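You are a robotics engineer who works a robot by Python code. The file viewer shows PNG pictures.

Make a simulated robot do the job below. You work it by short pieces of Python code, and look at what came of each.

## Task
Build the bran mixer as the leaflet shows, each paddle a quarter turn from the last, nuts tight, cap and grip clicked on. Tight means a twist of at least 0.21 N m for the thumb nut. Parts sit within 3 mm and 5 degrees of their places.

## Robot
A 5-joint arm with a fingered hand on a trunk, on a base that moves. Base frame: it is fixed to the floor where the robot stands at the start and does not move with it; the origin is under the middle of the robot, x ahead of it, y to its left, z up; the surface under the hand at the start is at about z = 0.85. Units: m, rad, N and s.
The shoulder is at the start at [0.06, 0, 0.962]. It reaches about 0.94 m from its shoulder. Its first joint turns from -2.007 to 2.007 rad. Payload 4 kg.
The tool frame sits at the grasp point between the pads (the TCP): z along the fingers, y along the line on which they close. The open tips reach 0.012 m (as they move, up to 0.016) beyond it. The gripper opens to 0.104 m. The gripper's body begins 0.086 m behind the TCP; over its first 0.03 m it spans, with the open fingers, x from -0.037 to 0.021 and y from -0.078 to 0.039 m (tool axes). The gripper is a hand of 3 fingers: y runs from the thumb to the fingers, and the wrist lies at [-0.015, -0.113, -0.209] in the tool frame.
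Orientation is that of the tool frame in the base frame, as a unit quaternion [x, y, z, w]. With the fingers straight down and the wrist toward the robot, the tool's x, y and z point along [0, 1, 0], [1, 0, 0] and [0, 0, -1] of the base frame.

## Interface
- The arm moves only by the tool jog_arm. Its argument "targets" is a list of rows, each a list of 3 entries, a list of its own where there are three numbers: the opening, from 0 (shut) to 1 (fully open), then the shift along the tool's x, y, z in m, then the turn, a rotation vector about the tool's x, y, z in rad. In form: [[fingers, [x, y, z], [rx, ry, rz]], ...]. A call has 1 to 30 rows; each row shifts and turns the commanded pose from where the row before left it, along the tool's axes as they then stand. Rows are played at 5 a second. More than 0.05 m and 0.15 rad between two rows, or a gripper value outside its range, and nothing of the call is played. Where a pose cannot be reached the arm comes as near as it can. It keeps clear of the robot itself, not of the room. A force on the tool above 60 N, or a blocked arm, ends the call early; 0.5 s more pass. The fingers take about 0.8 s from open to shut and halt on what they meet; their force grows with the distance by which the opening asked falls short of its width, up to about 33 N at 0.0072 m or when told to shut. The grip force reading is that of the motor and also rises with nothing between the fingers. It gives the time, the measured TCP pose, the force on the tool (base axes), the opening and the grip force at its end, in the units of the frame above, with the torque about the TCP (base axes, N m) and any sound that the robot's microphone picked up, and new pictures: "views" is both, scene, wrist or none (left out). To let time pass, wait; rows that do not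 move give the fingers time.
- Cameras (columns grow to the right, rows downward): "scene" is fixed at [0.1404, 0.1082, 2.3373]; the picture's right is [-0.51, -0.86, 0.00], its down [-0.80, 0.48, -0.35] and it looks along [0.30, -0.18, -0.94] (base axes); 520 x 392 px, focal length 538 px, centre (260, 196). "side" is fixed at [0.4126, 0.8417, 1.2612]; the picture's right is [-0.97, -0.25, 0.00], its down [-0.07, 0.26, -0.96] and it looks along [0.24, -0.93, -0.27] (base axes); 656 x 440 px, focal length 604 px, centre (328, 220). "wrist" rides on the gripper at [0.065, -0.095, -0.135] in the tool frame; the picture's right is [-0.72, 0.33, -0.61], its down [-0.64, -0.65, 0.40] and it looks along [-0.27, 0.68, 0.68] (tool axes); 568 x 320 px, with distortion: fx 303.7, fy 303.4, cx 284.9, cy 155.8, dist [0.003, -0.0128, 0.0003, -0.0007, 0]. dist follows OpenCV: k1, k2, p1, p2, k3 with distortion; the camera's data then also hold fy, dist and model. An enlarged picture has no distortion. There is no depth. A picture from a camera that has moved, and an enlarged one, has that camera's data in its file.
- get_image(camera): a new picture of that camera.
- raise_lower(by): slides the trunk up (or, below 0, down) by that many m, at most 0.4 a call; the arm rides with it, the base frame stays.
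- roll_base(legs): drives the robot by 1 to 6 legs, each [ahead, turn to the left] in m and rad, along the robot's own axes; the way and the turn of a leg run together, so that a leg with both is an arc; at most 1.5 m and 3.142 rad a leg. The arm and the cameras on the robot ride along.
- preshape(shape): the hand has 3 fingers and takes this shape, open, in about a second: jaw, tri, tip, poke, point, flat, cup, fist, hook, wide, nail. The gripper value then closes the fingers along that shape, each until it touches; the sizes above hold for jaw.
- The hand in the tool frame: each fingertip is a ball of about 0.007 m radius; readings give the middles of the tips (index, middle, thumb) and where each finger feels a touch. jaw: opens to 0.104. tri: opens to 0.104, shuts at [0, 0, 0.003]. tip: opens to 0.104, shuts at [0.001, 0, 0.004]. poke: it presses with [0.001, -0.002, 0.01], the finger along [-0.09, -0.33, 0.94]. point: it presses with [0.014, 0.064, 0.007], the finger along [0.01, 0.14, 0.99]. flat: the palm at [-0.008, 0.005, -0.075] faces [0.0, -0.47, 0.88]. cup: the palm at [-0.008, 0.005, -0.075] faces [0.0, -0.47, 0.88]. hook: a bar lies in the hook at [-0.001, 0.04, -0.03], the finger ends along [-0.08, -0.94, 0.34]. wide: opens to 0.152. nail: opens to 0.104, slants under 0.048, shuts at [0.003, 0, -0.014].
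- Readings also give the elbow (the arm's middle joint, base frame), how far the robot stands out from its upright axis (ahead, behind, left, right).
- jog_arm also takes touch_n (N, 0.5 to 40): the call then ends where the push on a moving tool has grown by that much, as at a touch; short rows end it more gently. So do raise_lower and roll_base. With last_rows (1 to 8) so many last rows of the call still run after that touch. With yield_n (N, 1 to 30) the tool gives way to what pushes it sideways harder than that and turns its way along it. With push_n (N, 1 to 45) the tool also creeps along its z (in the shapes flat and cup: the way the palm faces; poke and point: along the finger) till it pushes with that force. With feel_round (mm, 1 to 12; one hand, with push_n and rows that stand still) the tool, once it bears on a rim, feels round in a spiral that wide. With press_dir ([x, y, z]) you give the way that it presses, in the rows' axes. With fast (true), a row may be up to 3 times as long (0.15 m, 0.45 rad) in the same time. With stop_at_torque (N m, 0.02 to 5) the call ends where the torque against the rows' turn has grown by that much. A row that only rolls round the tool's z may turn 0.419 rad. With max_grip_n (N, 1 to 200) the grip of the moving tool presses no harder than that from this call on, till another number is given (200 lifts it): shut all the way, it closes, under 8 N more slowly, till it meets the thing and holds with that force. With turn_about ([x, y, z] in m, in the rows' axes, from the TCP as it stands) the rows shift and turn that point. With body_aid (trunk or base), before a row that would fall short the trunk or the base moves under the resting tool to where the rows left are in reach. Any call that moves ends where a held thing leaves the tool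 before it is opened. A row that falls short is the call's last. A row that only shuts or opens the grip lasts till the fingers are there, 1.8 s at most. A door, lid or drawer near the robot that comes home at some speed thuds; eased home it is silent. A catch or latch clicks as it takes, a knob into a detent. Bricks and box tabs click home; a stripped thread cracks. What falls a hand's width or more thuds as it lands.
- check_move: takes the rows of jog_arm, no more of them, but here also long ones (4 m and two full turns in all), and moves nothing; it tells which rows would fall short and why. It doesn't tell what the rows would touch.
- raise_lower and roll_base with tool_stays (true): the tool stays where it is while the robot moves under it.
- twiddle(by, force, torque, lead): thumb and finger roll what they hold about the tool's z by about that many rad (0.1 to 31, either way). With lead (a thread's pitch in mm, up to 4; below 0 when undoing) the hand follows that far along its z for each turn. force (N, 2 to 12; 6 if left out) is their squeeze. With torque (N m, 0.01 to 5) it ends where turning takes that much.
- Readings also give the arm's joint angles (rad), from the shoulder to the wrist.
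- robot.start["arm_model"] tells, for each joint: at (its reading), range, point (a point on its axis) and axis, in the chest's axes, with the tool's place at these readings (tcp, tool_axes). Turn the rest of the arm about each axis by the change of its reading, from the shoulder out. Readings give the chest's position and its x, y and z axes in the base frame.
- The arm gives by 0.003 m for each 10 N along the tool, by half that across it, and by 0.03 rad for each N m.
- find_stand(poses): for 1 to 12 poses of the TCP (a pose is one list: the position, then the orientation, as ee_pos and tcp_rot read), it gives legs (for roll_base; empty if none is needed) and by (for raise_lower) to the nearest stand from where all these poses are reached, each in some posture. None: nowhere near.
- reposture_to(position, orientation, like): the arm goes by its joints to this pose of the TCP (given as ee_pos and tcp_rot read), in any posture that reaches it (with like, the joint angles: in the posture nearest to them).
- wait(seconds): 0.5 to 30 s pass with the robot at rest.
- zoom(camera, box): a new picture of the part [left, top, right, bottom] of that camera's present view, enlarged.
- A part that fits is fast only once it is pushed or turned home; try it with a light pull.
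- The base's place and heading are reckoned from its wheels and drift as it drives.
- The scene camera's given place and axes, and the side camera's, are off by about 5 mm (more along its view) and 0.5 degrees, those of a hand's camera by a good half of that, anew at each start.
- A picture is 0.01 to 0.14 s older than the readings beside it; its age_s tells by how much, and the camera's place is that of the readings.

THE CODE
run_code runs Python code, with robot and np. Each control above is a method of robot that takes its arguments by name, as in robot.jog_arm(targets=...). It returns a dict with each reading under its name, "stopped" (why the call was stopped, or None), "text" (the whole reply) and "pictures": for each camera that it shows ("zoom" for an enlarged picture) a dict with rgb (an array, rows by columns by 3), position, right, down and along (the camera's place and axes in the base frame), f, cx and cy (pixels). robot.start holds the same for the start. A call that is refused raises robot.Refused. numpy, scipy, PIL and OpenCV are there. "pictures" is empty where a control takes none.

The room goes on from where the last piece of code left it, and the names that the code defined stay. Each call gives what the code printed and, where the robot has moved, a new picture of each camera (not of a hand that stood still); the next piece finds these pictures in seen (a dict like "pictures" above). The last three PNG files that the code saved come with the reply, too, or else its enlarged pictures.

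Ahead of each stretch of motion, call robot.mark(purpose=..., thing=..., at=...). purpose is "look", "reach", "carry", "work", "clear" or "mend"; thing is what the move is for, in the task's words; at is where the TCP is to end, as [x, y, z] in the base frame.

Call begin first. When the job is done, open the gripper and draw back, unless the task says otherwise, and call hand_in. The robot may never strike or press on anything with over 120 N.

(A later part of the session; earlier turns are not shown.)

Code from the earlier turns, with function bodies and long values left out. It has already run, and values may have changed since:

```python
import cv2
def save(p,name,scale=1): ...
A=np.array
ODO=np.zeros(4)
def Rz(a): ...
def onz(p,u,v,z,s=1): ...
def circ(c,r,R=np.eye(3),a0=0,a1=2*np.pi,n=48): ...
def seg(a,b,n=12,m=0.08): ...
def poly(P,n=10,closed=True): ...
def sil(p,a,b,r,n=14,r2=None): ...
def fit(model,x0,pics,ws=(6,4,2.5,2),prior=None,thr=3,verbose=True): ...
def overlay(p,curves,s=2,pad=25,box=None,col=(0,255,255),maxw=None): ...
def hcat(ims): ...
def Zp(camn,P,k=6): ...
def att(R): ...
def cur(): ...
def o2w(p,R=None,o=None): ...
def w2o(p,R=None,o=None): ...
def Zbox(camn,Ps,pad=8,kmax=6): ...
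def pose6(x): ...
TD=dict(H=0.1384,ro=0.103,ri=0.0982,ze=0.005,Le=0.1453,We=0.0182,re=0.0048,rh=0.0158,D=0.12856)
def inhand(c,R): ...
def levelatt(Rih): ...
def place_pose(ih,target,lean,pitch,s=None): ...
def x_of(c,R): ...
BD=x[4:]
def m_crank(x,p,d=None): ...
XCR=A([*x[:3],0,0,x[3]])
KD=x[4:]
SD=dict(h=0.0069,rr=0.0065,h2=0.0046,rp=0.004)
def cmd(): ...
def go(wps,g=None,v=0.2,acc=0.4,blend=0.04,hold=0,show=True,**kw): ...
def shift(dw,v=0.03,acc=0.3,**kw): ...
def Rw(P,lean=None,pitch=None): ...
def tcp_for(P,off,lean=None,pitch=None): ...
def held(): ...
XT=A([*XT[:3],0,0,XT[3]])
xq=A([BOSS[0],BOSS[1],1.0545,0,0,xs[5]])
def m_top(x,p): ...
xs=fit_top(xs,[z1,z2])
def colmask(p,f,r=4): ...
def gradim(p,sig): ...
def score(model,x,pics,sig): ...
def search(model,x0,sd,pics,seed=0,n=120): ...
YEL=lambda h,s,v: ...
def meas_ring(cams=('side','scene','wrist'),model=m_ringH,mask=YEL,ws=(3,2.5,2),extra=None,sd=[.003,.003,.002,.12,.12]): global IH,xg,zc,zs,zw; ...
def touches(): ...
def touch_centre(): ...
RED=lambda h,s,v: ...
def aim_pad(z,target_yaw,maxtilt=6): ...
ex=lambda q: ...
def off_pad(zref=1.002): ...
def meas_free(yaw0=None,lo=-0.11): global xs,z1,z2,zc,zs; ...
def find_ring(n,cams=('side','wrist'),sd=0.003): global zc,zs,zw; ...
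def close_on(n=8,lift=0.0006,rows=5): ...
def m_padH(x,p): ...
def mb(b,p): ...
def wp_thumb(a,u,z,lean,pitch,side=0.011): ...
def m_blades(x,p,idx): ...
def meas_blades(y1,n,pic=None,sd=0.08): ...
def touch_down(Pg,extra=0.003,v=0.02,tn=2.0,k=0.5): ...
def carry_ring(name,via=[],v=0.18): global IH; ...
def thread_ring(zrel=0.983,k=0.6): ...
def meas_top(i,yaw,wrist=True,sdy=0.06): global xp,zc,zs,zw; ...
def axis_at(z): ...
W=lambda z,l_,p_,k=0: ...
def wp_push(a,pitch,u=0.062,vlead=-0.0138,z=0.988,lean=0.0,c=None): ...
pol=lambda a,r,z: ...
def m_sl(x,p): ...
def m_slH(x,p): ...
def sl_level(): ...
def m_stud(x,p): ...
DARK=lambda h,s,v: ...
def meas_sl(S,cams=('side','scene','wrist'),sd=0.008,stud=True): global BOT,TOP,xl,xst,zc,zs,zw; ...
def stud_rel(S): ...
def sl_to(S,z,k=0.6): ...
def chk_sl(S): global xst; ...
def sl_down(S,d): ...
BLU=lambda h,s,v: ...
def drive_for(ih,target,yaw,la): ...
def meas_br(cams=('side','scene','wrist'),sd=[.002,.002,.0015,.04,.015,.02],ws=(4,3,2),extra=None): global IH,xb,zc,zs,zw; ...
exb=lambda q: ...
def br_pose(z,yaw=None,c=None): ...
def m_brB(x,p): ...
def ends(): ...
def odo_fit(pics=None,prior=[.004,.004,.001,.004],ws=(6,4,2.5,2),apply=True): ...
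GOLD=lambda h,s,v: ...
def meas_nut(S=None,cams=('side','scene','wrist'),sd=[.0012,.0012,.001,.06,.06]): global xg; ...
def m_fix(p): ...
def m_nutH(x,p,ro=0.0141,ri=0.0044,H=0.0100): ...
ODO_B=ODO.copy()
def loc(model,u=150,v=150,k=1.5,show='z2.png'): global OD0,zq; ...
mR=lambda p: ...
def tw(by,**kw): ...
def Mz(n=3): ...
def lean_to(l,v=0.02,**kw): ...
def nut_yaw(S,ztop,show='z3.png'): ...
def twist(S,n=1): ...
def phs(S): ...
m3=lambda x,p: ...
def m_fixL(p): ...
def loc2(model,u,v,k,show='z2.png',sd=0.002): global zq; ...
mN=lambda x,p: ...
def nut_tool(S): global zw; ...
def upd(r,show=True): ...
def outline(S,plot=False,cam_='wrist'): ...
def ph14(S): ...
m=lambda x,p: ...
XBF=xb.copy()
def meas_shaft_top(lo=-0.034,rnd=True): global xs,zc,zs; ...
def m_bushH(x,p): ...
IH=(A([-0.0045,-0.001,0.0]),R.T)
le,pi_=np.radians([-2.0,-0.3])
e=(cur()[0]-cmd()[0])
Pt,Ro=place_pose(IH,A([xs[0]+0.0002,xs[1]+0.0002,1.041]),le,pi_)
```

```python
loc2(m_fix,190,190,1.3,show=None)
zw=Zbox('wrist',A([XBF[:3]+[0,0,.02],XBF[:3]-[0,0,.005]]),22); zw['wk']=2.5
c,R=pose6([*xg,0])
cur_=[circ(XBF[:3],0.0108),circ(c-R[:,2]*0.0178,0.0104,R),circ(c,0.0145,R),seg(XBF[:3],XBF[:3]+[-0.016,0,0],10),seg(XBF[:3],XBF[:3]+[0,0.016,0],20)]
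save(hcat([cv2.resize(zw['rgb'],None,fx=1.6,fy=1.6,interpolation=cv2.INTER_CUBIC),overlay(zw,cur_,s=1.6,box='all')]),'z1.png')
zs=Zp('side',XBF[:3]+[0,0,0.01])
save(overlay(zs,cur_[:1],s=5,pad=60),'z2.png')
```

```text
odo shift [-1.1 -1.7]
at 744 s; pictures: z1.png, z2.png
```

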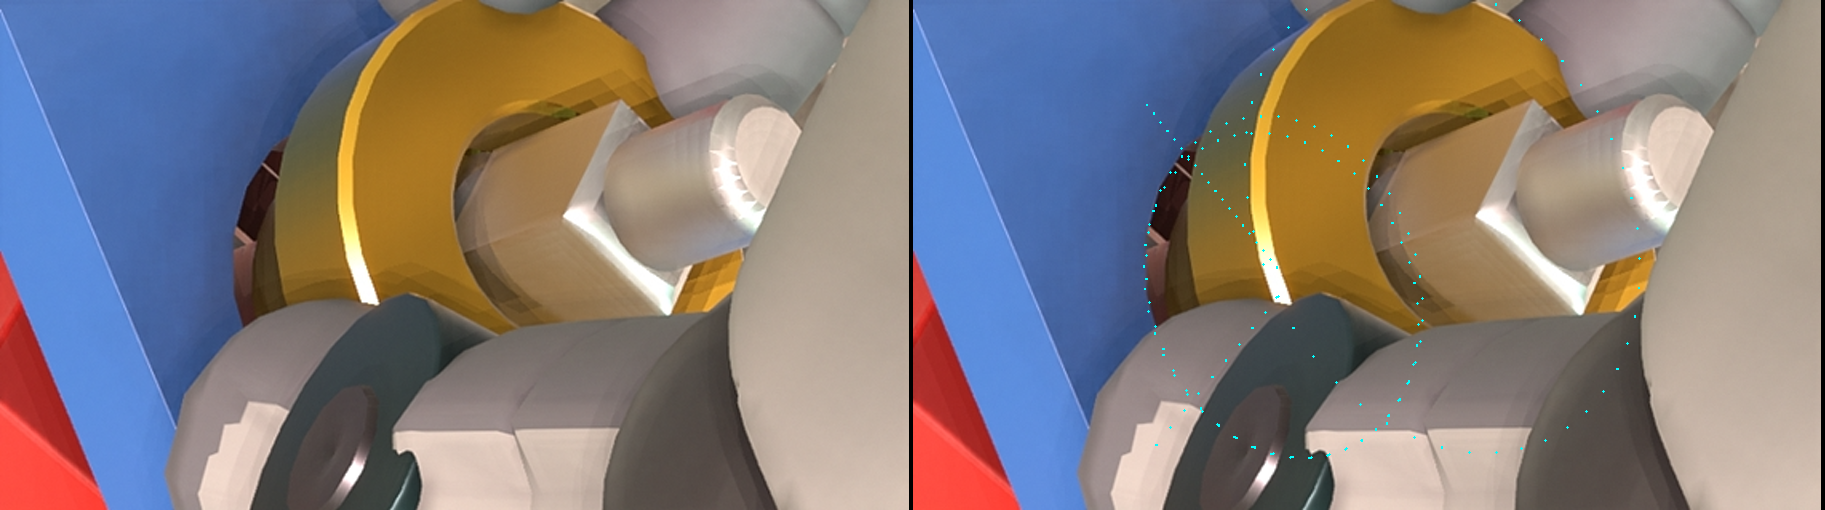

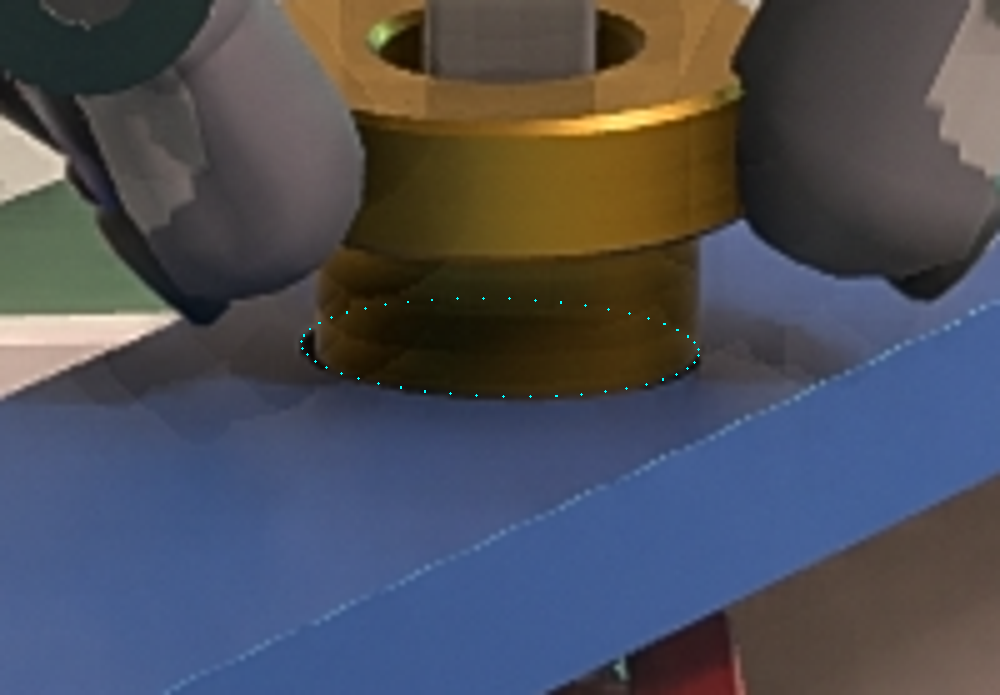

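```python
meas_ring(model=m_bushH,mask=GOLD,extra=ex,sd=[.001,.001,.001,.03,.03])
c,R=pose6([*xg,0]); print('bottom',c-R[:,2]*0.018,XBF[:3])
le,pi_=np.radians([0.8,-0.5]); ATT=[le,pi_]
e=(cur()[0]-cmd()[0])
Pt,Ro=place_pose(IH,A([XBF[0]+0.0002,XBF[1]+0.0004,xg[2]+0.0003]),le,pi_); print(Pt,e,o2w(cur()[0]))
e=A([-0.0006,0.0005,0])
r=go([Pt-e],v=0.01,acc=0.1,blend=0.001,hold=0)
r=shift([0,0,-0.011],v=0.012,touch_n=4)
meas_ring(model=m_bushH,mask=GOLD,extra=ex,sd=[.002,.002,.002,.05,.05])
```

```text
fit n ['92/150', '18/116', '49/116'] med 0.59 inl 0.73
part [ 0.5472 -0.1046  1.035 ] tilt [-4.3  1.1] in hand [-0.0031 -0.0007 -0.0015] level [ 1.7 -2.5]
bottom [ 0.5468 -0.106   1.0171] [ 0.547  -0.1043  1.0179]
[ 0.5473 -0.1007  1.0339] [0.0001 0.0004 0.0008] [ 0.5471 -0.1015  1.0334]
t 746.5 stop None | pw [ 0.5476 -0.1022  1.0342] F [0.0, 0.1, -0.5] M [-0.01, -0.01, -0.01] gap 0.0207 gf 6.5
    fingertips: [[0.0062, 0.0149, 0.0036], [-0.011, 0.0169, 0.0027], [0.0012, -0.0194, 0.0028]] | touch: [[0.0031, 0.0099, 0.0033], [-0.01, 0.0118, 0.0029], [0.0002, -0.0144, 0.0043]] | joints allow a turn about the tool's z of: [0.0, 0.0]
    rows 7 meas-cmd mm [-0.4 -1.   0.3] att [ 9.66  0.81 -0.07]
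t 748.6 stop stopped in row 5: the force on the tool changed by as much as was asked; the commanded pose now lies on the row's line, as far along as the tool got | pw [ 0.5491 -0.1003  1.0302] F [-0.9, 0.7, 3.8] M [-0.04, -0.01, 0.0] gap 0.017 gf 9.4
    fingertips: [[0.0062, 0.0104, 0.0025], [-0.0111, 0.0162, 0.0045], [0.0016, -0.0143, 0.0014]] | touch: [[0.0035, 0.0097, 0.0078], [-0.0068, 0.0147, 0.0114], [-0.0022, -0.0136, 0.0073]] | joints allow a turn about the tool's z of: [0.0, 0.0] | stopped in row 5: the force on the tool changed by as much as was asked; the commanded pose now lies on the row's line, as far along as the tool got
    rows 5 meas-cmd mm [0.4 0.7 2.6] att [ 9.66  0.87 -0.32]
fit n ['19/150', '20/116', '20/116'] med 0.49 inl 0.67
part [ 0.542  -0.1046  1.0348] tilt [-3.3 -0.6] in hand [-0.003  -0.0077 -0.0047] level [ 4.3 -0.3]
at 749 s; pictures: scene, wrist, side, z1.png
```

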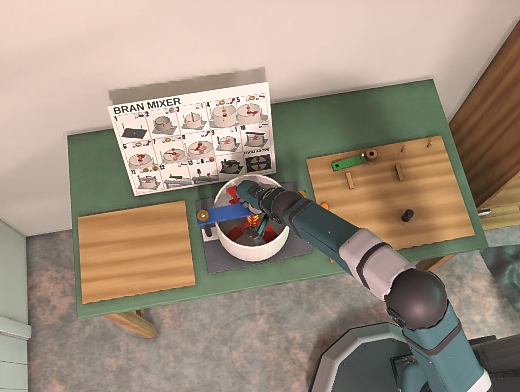

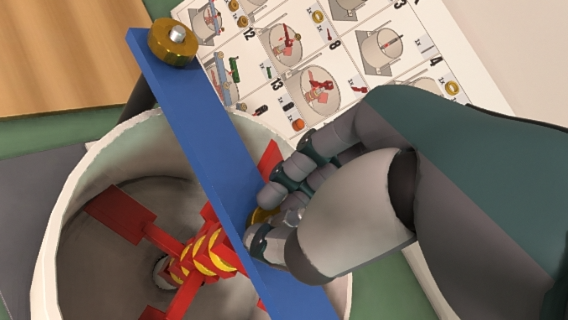

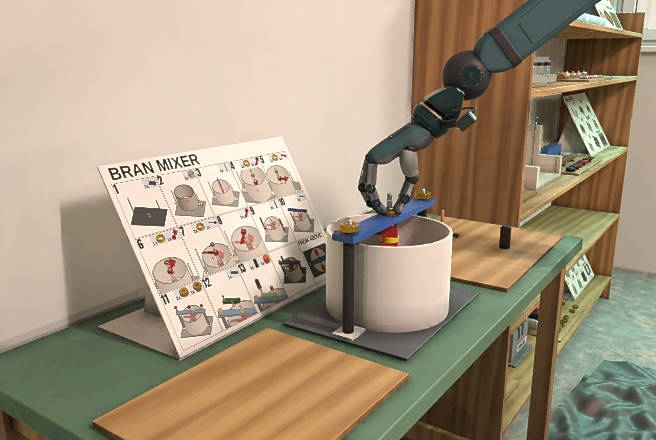

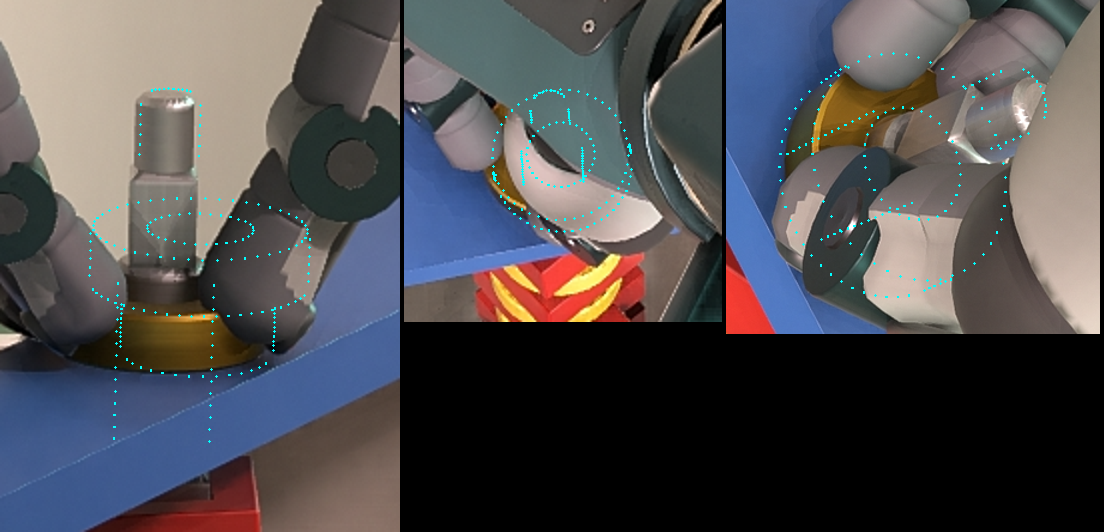

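```python
zc=Zp('scene',A([0.55,-0.44,0.865]),4.5)
c,R=pose6(XCR); G=c+R[:,0]*0.035
cur_=m_crank(XCR,zc)+[circ(G*[1,1,0]+[0,0,0.8571]+R[:,1]*s*0.028+R[:,0]*u,0.009) for s,u in [(1,0.011),(1,-0.006),(-1,0)]]
save(hcat([cv2.resize(zc['rgb'],None,fx=1.8,fy=1.8,interpolation=cv2.INTER_CUBIC),overlay(zc,cur_,s=1.8,box='all')]),'z1.png')
print(G,R)
```

```text
[ 0.5689 -0.4436  0.8696] [[-0.2299  0.9732  0.    ]
 [-0.9732 -0.2299  0.    ]
 [ 0.      0.      1.    ]]
at 749 s; pictures: z1.png
```

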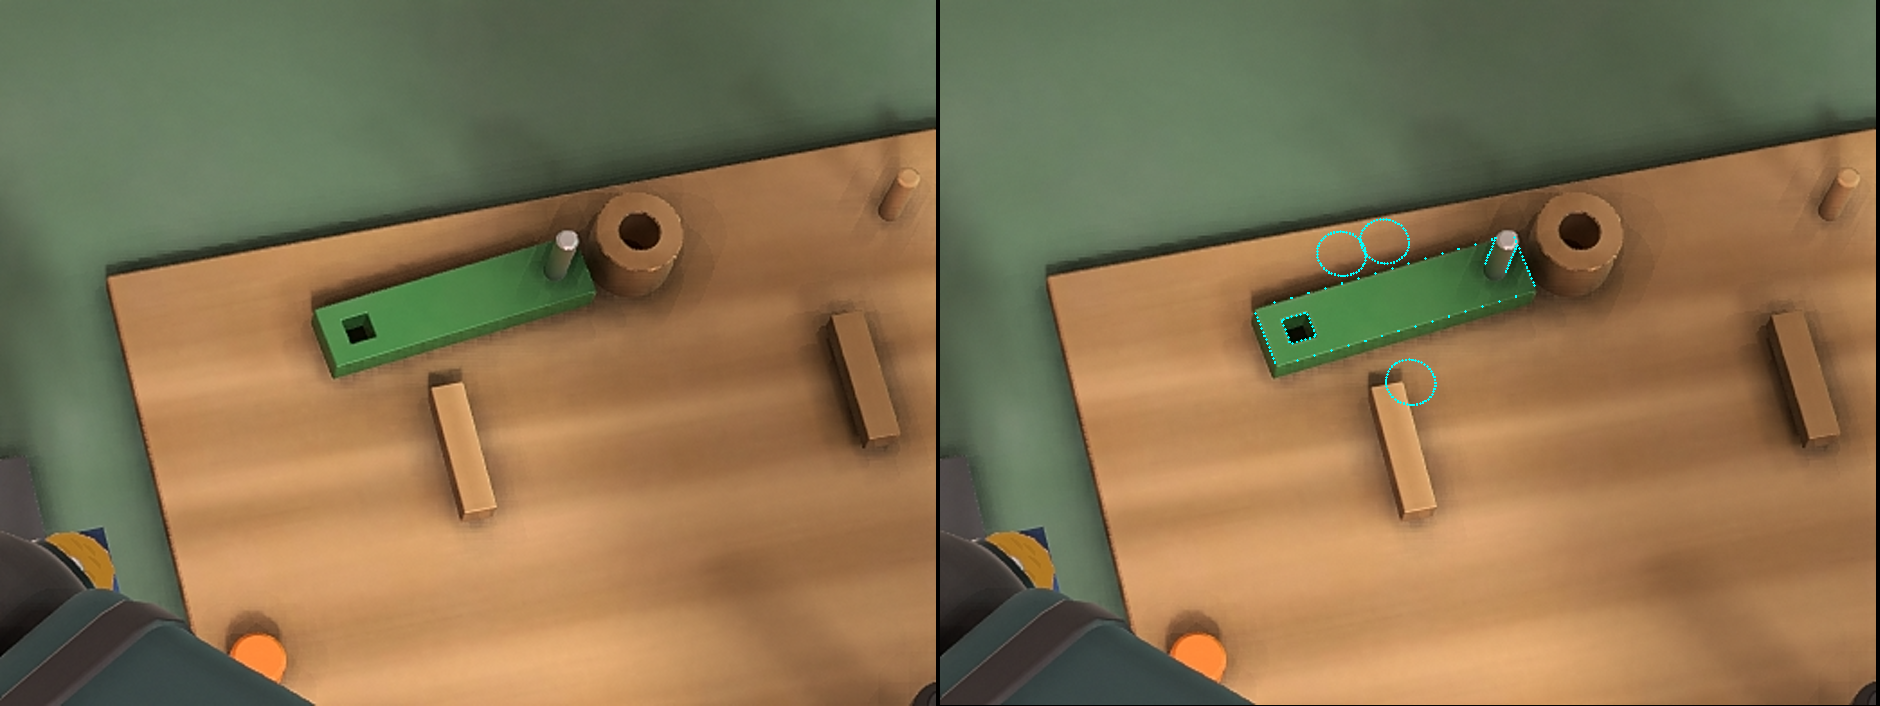

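```python
c,R=pose6(XCR)
for u,v in [(432,386),(463,382),(496,510),(463,516)]:
    P=onz(zc,u,v,0.8665,1.8); print(P,(R.T@(P-c)*1000).round(1))
for le in [0,-2,-4,-5]:
    G=c+R[:,0]*0.046; print(le,np.degrees(att(Rw(G,np.radians(le),0))).round(1))
for le in [0,-2,-3,-4,-5]:
    G=A([xs[0],xs[1],1.04])+Rz(np.radians(280))@A([0.046,0,0]); print('shaft',le,np.degrees(att(Rw(G,np.radians(le),0))).round(1))
print(np.degrees(xs[5]))
```

```text
[ 0.5453 -0.4208  0.8665] [ 18.2 -28.2  -3.1]
[ 0.5409 -0.4313  0.8665] [ 29.5 -30.1  -3.1]
[ 0.4934 -0.4135  0.8665] [ 23.1 -80.4  -3.1]
[ 0.4975 -0.402   0.8665] [ 11.  -79.   -3.1]
0 [-19.7   0.    0. ]
-2 [-16.9  -2.    0. ]
-4 [-14.1  -4.    0. ]
-5 [-12.7  -5.    0. ]
shaft 0 [6.4 0.  0. ]
shaft -2 [ 9.2 -2.   0. ]
shaft -3 [10.6 -3.   0. ]
shaft -4 [12. -4.  0.]
shaft -5 [13.4 -5.  -0. ]
280.0
at 749 s; pictures: none, as the robot has not moved
```

```python
c0=o2w(cmd()[0]); e=att(cmd()[1])
robot.mark(purpose='clear',thing='bush',at=[float(a) for a in w2o(c0+[0,0,0.06])])
r=go([dict(p=c0+[0,0,0.004],lean=e[1],pitch=e[2],g=0.3)],v=0.02,acc=0.2,show=False)
ODO_A=A([0.0015,-0.0038,-0.0022,-0.0024])
Pc=cmd()[0].copy(); ODO[:]=ODO_B; c0=o2w(Pc)
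ATT=[np.radians(-3.3),0]
c,R=pose6(XCR); G=c+R[:,0]*0.046; G[2]=0.869
Pg=tcp_for(G-[0,0,0.004],[0,0,0.004]); print(Pg)
robot.mark(purpose='reach',thing='crank',at=[float(a) for a in w2o(Pg)])
r=go([dict(p=c0+[0,0,0.065],g=0.385),A([0.555,-0.29,1.09]),Pg+[0,0.01,0.10],Pg+[0,0,0.032]],g=0.385,v=0.22,acc=0.35,blend=0.05,hold=1)
zw=Zbox('wrist',A([c+R[:,0]*u+R[:,1]*v for u in (-.015,.06) for v in (-.02,.02)]),25); zw['wk']=1.5
colmask(zw,lambda h,s,v:(h>45)&(h<75)&(s>120),4)
m=lambda x,p:[q+A([x[0],x[1],0]) for q in m_crank(XCR,p)]
x=search(m,[0,0],[.003,.003],[zw],n=50); x=fit(m,x,[zw],ws=(4,3,2)); print(x)
save(overlay(zw,m(x,zw),s=1.6,box='all'),'z1.png')
zs=Zp('side',XBF[:3]+[0,0,0.012]); zc=Zp('scene',XBF[:3]+[0,0,0.012])
xb_=fit(m_bushH,A([XBF[0],XBF[1],1.026,0,0]),[zs,zc],ws=(4,3,2),prior=[.01,.01,.01,.1,.1]); print('bush',xb_)
save(hcat([overlay(q,m_bushH(xb_,q)[:3],s=2.5,pad=70) for q in (zs,zc)]),'z2.png')
```

```text
[ 0.5664 -0.4541  0.869 ]
t 752.9 stop None | pw [ 0.5669 -0.4552  0.9005] F [0.7, -0.4, 0.7] M [-0.01, 0.0, 0.02] gap 0.0402 gf 0.0
    fingertips: [[0.006, 0.0271, 0.0037], [-0.0112, 0.0268, 0.0034], [0.0003, -0.0276, 0.0029]] | joints allow a turn about the tool's z of: [0.0, 0.0]
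    rows 16 meas-cmd mm [ 0.5 -1.1 -0.5] att [-14.95  -3.37   0.13]
fit n ['58/100'] med 0.15 inl 0.98
[-0.0004  0.0012]
fit n ['106/150', '97/116'] med 0.57 inl 0.71
bush [ 0.5477 -0.1051  1.0259 -0.0018 -0.0038]
at 753 s; pictures: scene, wrist, side, z1.png, z2.png
```

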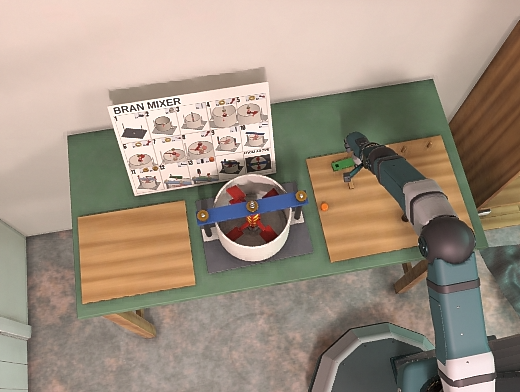

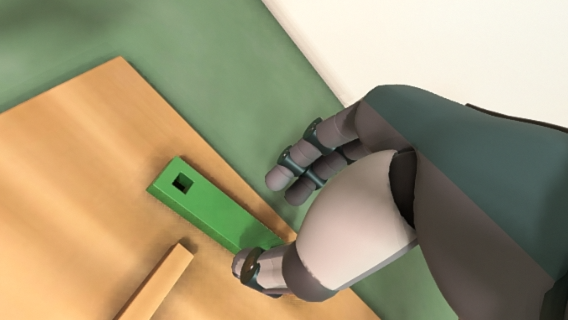

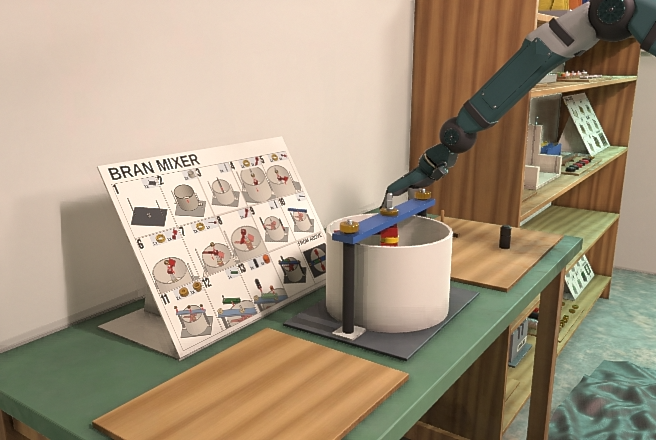

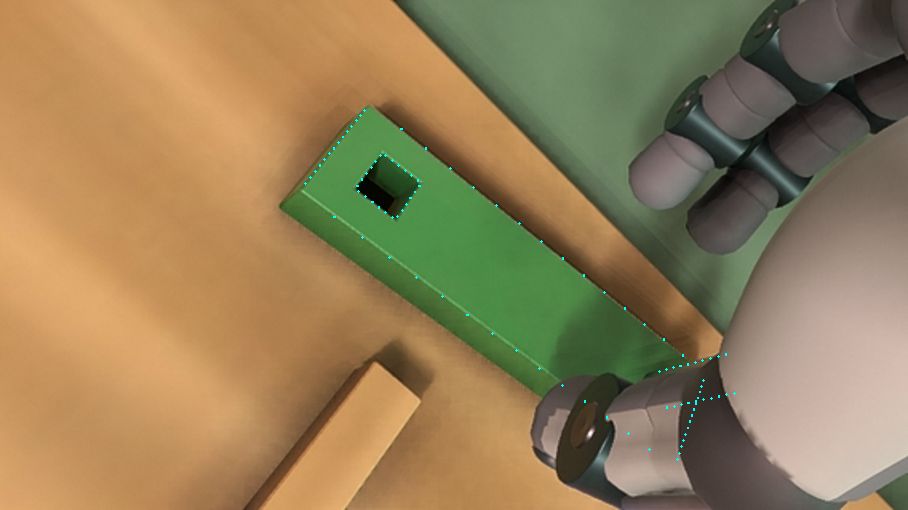

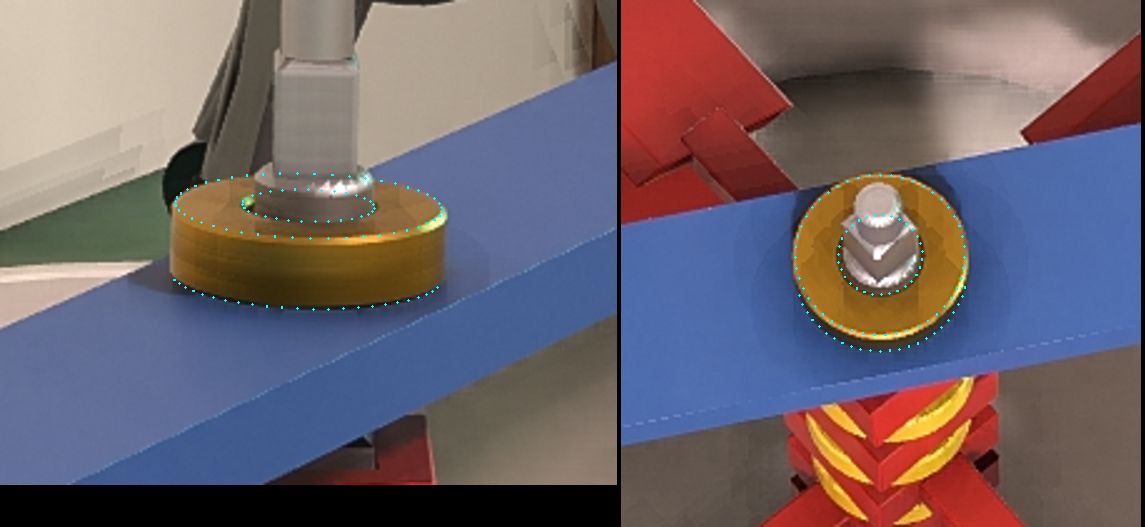

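```python
XBU=xb_.copy()
zs=Zp('side',A([xs[0],xs[1],1.04])); zc=Zp('scene',A([xs[0],xs[1],1.04]))
def m_sq(x,p):
    X=A([x[0],x[1],xs[2],0,0,x[2]]); c,R=pose6(X); out=m_top(X,dict(p,parts=['pin','sq2']))
    h=SD['h2']; cc=[c+R@A([a*h,b*h,0]) for a,b in [(1,1),(-1,1),(-1,-1),(1,-1)]]
    cam=A(p['position']); k=int(np.argmin([np.linalg.norm((q-cam)[:2]) for q in cc]))
    out.append(seg(cc[k]+[0,0,-0.022],cc[k]+[0,0,-0.012],10))
    return out
xq=fit(m_sq,A([xs[0],xs[1],xs[5]]),[zs,zc],ws=(3,2)); print(xq[:2],np.degrees(xq[2]))
save(hcat([overlay(q,m_sq(xq,q),s=4,pad=30) for q in (zs,zc)]),'z2.png')
ODO[:2]-=x; print(ODO)
r=touch_down(Pg,extra=0.003,v=0.04)
r=close_on(16)
print(touches())
```

```text
Traceback (most recent call last):
  File "code192", line 9, in <module>
    xq=fit(m_sq,A([xs[0],xs[1],xs[5]]),[zs,zc],ws=(3,2)); print(xq[:2],np.degrees(xq[2]))
  File "code10", line 75, in fit
    s=least_squares(r_,x,loss='cauchy',f_scale=max(0.5,w/5),x_scale=0.001,diff_step=None); x=s.x
  File "code10", line 72, in r_
    out=[(((proj(p,np.concatenate(model(x,p)))-e[0])*e[1]).sum(1))[e[2]]/p.get('wk',1) for p,e in zip(pics,E)]
            ~~~~~~~~~~~~~~~~~~~~~~~~~~~~~~~~~~^~~~~
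ValueError: operands could not be broadcast together with shapes (52,2) (62,2)
at 753 s; pictures: 1510_zoom.png, 1511_zoom.png
```

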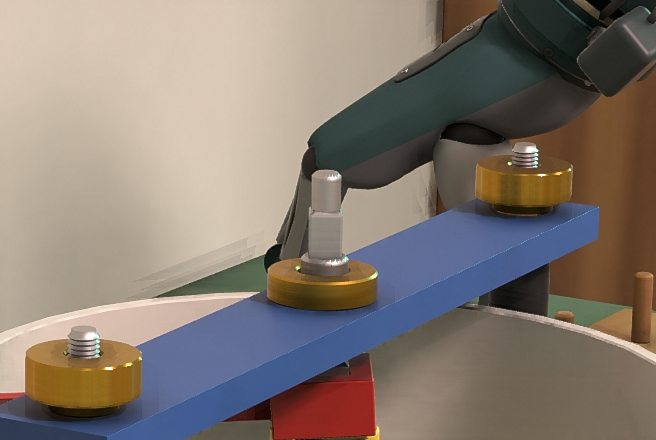

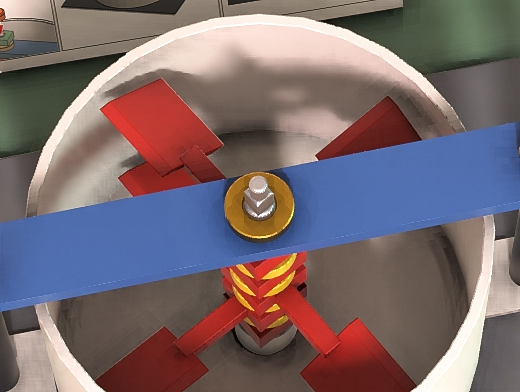

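```python
def m_sq(x,p):
    X=A([x[0],x[1],xs[2],0,0,x[2]]); c,R=pose6(X); out=m_top(X,dict(p,parts=['pin']))
    h=SD['h2']; cc=[c+R@A([a*h,b*h,0]) for a,b in [(1,1),(-1,1),(-1,-1),(1,-1)]]
    for k in p['ks']: out.append(seg(cc[k]+[0,0,-0.022],cc[k]+[0,0,-0.0125],10))
    return out
for q in (zs,zc):
    c,R=pose6(xs); h=SD['h2']; cc=A([c+R@A([a*h,b*h,0]) for a,b in [(1,1),(-1,1),(-1,-1),(1,-1)]])
    far=int(np.argmax(np.linalg.norm((cc-A(q['position']))[:,:2],axis=1))); q['ks']=[k for k in range(4) if k!=far]
xq=fit(m_sq,A([xs[0],xs[1],xs[5]]),[zs,zc],ws=(3,2)); print(xq[:2],np.degrees(xq[2]))
save(hcat([overlay(q,m_sq(xq,q),s=5,pad=30) for q in (zs,zc)]),'z2.png')
```

```text
fit n ['52/52', '48/52'] med 0.23 inl 0.91
[ 0.5472 -0.1048] 277.6108669452087
at 753 s; pictures: z2.png
```

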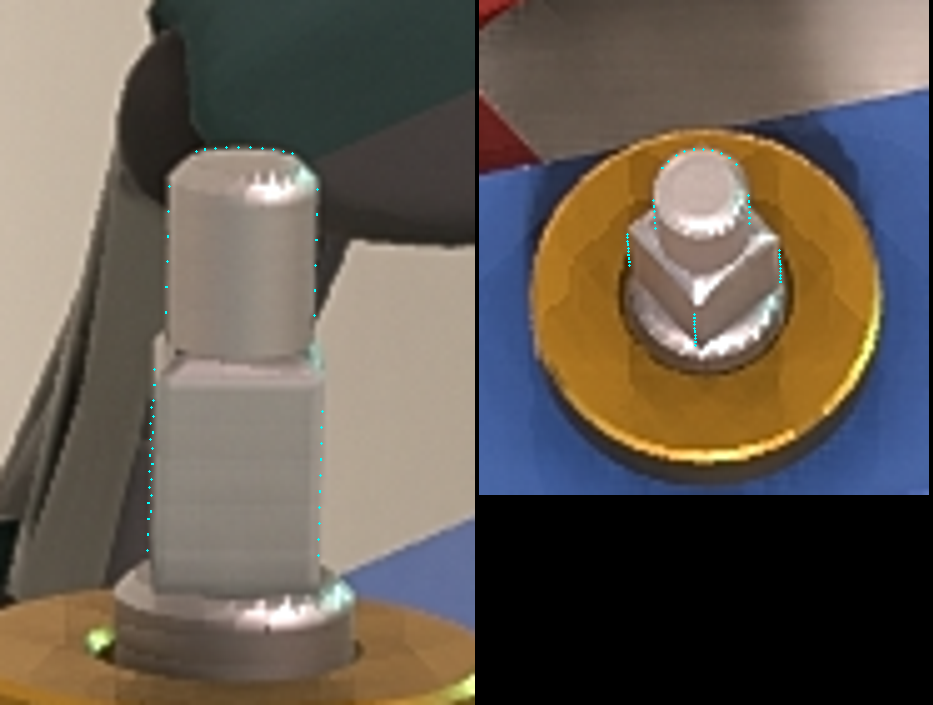

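```python
xs[:2]=xq[:2]; xs[5]=np.radians(279)
ODO[:2]-=A([-0.0004,0.0012]); print(ODO)
r=touch_down(Pg,extra=0.003,v=0.04)
r=close_on(16)
print(touches())
```

```text
[ 0.0009 -0.0058 -0.0018 -0.004 ]
t 755.1 stop stopped in row 5: the force on the tool changed by as much as was asked; the commanded pose now lies on the row's line, as far along as the tool got | pw [ 0.5666 -0.4532  0.8691] F [-0.8, 0.3, 0.7] M [0.02, 0.01, 0.01] gap 0.0418 gf 0.1
    fingertips: [[0.006, 0.0271, 0.0037], [-0.0112, 0.0268, 0.0034], [0.0003, -0.0276, 0.0029]] | touch: [[0.0098, 0.0279, 0.0123], -, -] | joints allow a turn about the tool's z of: [0.0, 0.0] | stopped in row 5: the force on the tool changed by as much as was asked; the commanded pose now lies on the row's line, as far along as the tool got
    rows 5 meas-cmd mm [0.6 0.3 0.3] att [-14.8   -3.26  -0.1 ]
t 757.4 stop None | pw [ 0.5668 -0.4531  0.8694] F [0.6, -0.2, 0.8] M [0.02, -0.06, -0.01] gap 0.0206 gf 16.4
    mean force: [0.51, 0.22, 1.35] | fingertips: [[0.0061, 0.0156, 0.0043], [-0.0107, 0.0176, 0.0031], [-0.0007, -0.0168, 0.0026]] | touch: [[0.0059, 0.0111, 0.0051], [-0.011, 0.0121, 0.003], [-0.0008, -0.0124, 0.0035]] | joints allow a turn about the tool's z of: [0.0, 0.0]
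    rows 6 meas-cmd mm [ 0.8  0.4 -0. ] att [-14.8   -3.26  -0.1 ]
[array([0.0059, 0.0111, 0.0051]), array([-0.011 ,  0.0121,  0.003 ]), array([-0.0008, -0.0124,  0.0035])]
at 757 s; pictures: scene, wrist, side
```

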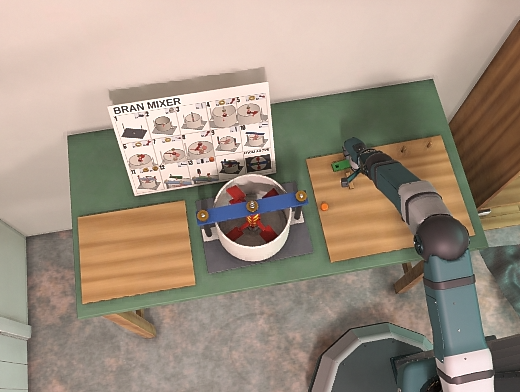

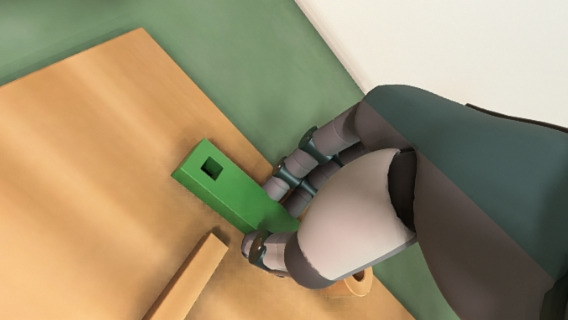

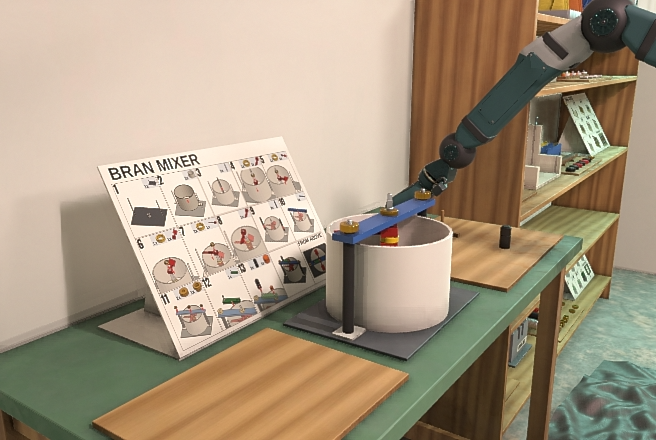

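```python
GRN=lambda h,s,v:(h>45)&(h<75)&(s>120)
def m_crH(x,p):
    c,R=pose6(x); a,b,Wh,hh,D=KD; e=lambda u,v,w=0:c+R@A([u,v,w]); T=-0.0125
    if p['cam']=='wrist':
        return poly([e(hh,hh),e(-hh,hh),e(-hh,-hh),e(hh,-hh)],8)+[seg(e(-a,Wh),e(0.028,Wh),20),seg(e(-a,-Wh),e(0.03,-Wh),20),seg(e(-a,Wh),e(-a,-Wh),14),seg(e(-a,-Wh,T),e(0.03,-Wh,T),20),seg(e(-a,-Wh),e(-a,-Wh,T),8)]
    if p['cam']=='side':
        return poly([e(-a,Wh),e(-a,-Wh),e(-a,-Wh,T),e(-a,Wh,T)],12)+[seg(e(-a,Wh),e(0.03,Wh),14),seg(e(-a,-Wh),e(0.03,-Wh),14)]+sil(p,e(D,0,.003),e(D,0,.025),0.004,n=10)
    return m_crank(x,p)
def meas_cr(x0,cams=('side','scene','wrist'),sd=[.002,.002,.0015,.03,.03,.03],extra=None,prior=[.02,.02,.02,.3,.3,.3]):
    global xk,IH,zs,zc,zw
    c,R=pose6(x0); pics=[]
    if 'side' in cams: zs=Zp('side',c); pics.append(zs)
    if 'scene' in cams: zc=Zp('scene',c+R[:,0]*0.03); pics.append(zc)
    if 'wrist' in cams: zw=Zbox('wrist',A([c+R[:,0]*u+R[:,1]*v+[0,0,w] for u in (-.015,.035) for v in (-.015,.015) for w in (0,-.035)]),12); zw['wk']=1.5; pics.append(zw)
    x1=search(m_crH,x0,sd,pics,n=70); xk=fit(m_crH,x1,pics,ws=(4,3,2),prior=prior); IH=inhand(*pose6(xk))
    print('crank',xk[:3],np.degrees(xk[3:]).round(1),'in hand',IH[0],'level',np.degrees(levelatt(IH[1])).round(1))
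    save(hcat([overlay(q,m_crH(xk,q)+(extra(q) if extra else []),s=2 if q['cam']!='wrist' else 1.2,pad=70) for q in pics]),'z1.png')
meas_cr(XCR,cams=('wrist',),prior=[.005,.005,.0005,.03,.03,.1])
Pt,Ro=place_pose(IH,A([xs[0],xs[1],1.078]),*ATT); print(Pt,np.degrees(x_of(Pt,Ro)[3:]))
```

```text
fit n ['114/114'] med 0.12 inl 0.91
crank [ 0.578  -0.4098  0.8668] [   1.7   -1.3 -105.4] in hand [ 0.0449 -0.0004  0.    ] level [-1.9  1.6]
[ 0.5561 -0.1487  1.0806] [  1.6409  -1.3833 -79.376 ]
at 757 s; pictures: z1.png
```

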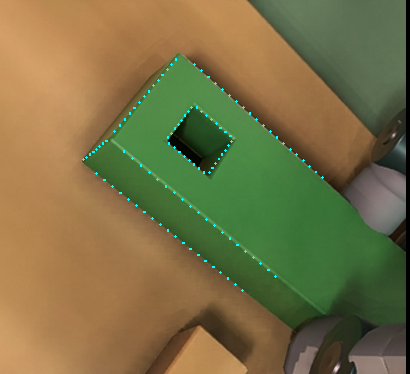

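```python
Pc=cmd()[0].copy(); ODO_B=ODO.copy(); ODO[:]=[0.0025,-0.0055,-0.0022,-0.0024]; c0=o2w(Pc)
Pt,Ro=place_pose(IH,A([xs[0],xs[1],1.075]),*ATT)
robot.mark(purpose='carry',thing='crank',at=[float(a) for a in w2o(Pt-[0,0,0.033])])
r=go([c0+[0,0.001,0.06],c0+[0,0.02,0.16],A([0.56,-0.33,1.10]),Pt+[0,-0.02,0.018],Pt],v=0.2,acc=0.3,blend=0.05,hold=1)
print(touches())
def m_fix2(p):
    c,R=pose6(XBF); Lh,Wh=BD[:2]; e=lambda u,v,w=0:c+R@A([u,v,w]); cb=A([XBU[0],XBU[1],1.0259])
    return [seg(e(Lh,-Wh),e(-0.02,-Wh),40),seg(e(Lh,Wh),e(-0.1,Wh),50),circ(cb,0.0145),circ(XT[:3]+[0,0,TD['H']],TD['ro'],a0=2.0,a1=3.9,n=40)]
loc2(m_fix2,190,190,1.3)
ex=lambda q:m_top(xs,dict(q,parts=['pin']))+[seg(xs[:3]+Rz(xs[5])@A([a*.0046,b*.0046,-.024]),xs[:3]+Rz(xs[5])@A([a*.0046,b*.0046,-.0105]),8) for a,b in [(1,1),(-1,1),(-1,-1),(1,-1)]]
meas_cr(x_of(*held()),extra=ex,sd=[.002,.002,.002,.03,.03,.02])
```

```text
t 760.9 stop None | pw [ 0.5563 -0.1485  1.0772] F [-0.3, -0.2, -0.7] M [-0.03, 0.02, 0.02] gap 0.0205 gf 15.9
    fingertips: [[0.0061, 0.0156, 0.0043], [-0.0107, 0.0176, 0.0031], [-0.0007, -0.0168, 0.0026]] | touch: [[0.0058, 0.0118, 0.0039], [-0.0111, 0.0117, 0.003], [0.0003, -0.0124, 0.0034]] | joints allow a turn about the tool's z of: [0.0, 0.0]
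    rows 16 meas-cmd mm [ 0.2  0.2 -0.4] att [11.28 -3.26 -0.  ]
[array([0.0058, 0.0118, 0.0039]), array([-0.0111,  0.0117,  0.003 ]), array([ 0.0003, -0.0124,  0.0034])]
odo shift [ 4.5 -1. ]
fit n ['95/96', '68/100', '40/114'] med 0.43 inl 0.72
crank [ 0.5465 -0.1047  1.0786] [ -0.5   0.9 -78.6] in hand [ 0.0466 -0.0054 -0.0041] level [-4.2 -0.5]
at 761 s; pictures: scene, wrist, side, z2.png, z1.png
```

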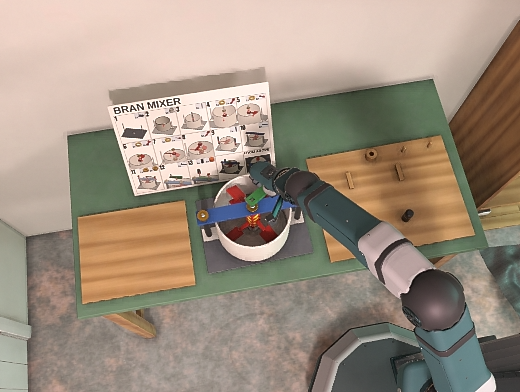

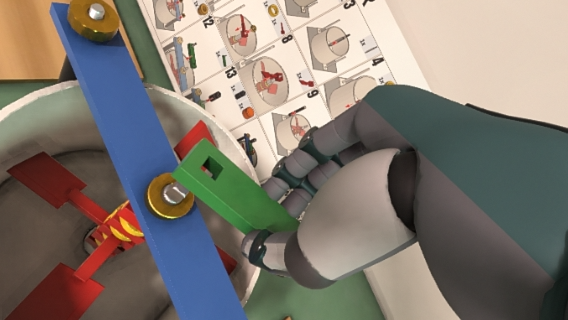

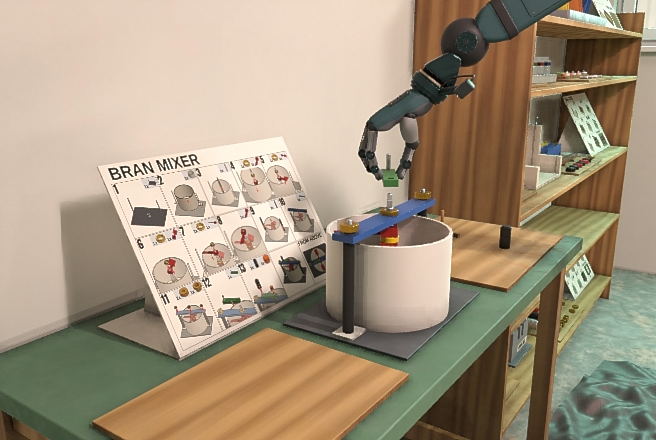

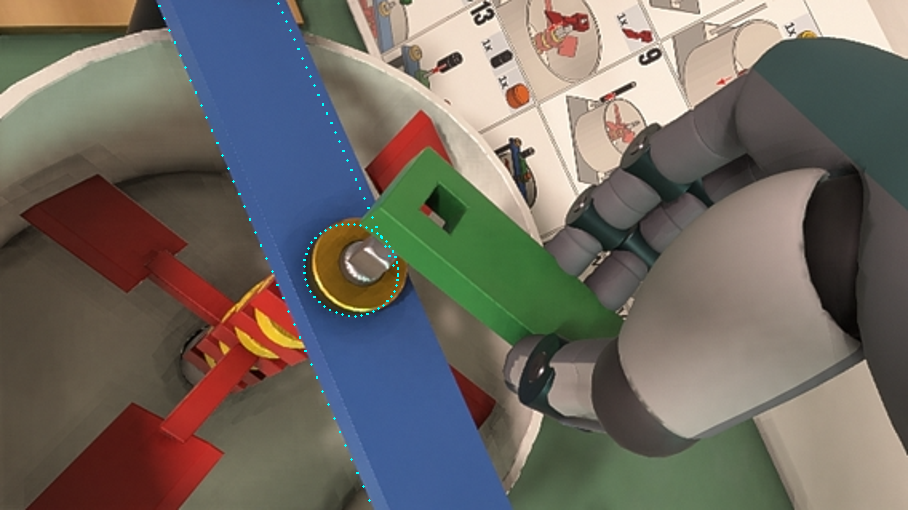

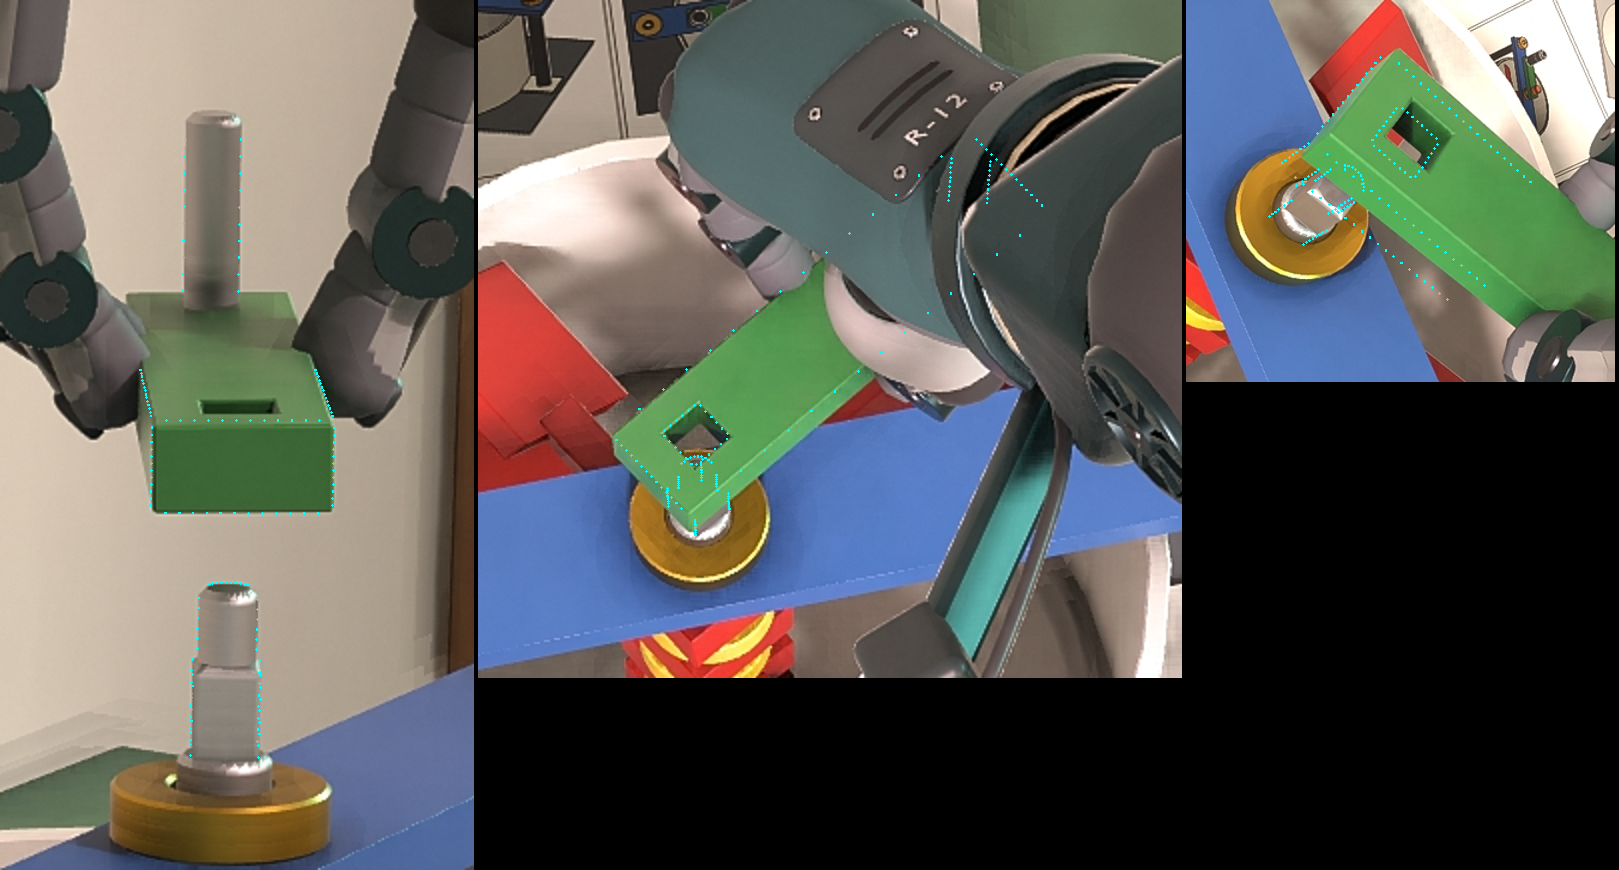

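```python
ODO[:]=[0.0025,-0.0055,-0.0022,-0.0024]
meas_cr(xk,cams=('side','scene'),extra=ex,sd=[.0005,.0005,.0005,.01,.01,.01])
ATT=[np.radians(-2.8),0]
e=(cur()[0]-cmd()[0])
Pt,Ro=place_pose(IH,A([xs[0],xs[1],1.0575]),*ATT); print(Pt,np.degrees(x_of(Pt,Ro)[3:]))
r=go([Pt-e+[0,0,0.014],Pt-e],v=0.02,acc=0.2,blend=0.004,touch_n=2.5)
meas_cr(x_of(*held()),cams=('side','scene'),extra=ex,sd=[.001,.001,.001,.02,.02,.02])
```

```text
fit n ['89/96', '66/100'] med 0.38 inl 0.78
crank [ 0.5465 -0.1048  1.0786] [ -0.6   1.2 -78.6] in hand [ 0.0447 -0.0011 -0.0039] level [-4.5 -0.6]
[ 0.5563 -0.1487  1.0558] [ -0.6364   1.6693 -79.4386]
t 762.5 stop None | pw [ 0.5567 -0.1488  1.0563] F [0.8, -0.3, -1.5] M [0.0, 0.03, -0.02] gap 0.0205 gf 15.3
    fingertips: [[0.0061, 0.0156, 0.0043], [-0.0117, 0.0167, 0.0027], [-0.0013, -0.0164, 0.0016]] | touch: [[0.0055, 0.0112, 0.0039], [-0.0126, 0.0117, 0.0026], [-0.0003, -0.0114, 0.0038]] | joints allow a turn about the tool's z of: [0.0, 0.0]
    rows 6 meas-cmd mm [0.6 0.1 0.1] att [10.55 -3.01  0.03]
fit n ['89/96', '73/100'] med 0.27 inl 0.8
crank [ 0.5467 -0.1054  1.0562] [ -0.5  -0.3 -79.1] in hand [ 0.0445 -0.002  -0.0023] level [-2.7 -0.4]
at 763 s; pictures: scene, wrist, side, z1.png
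```

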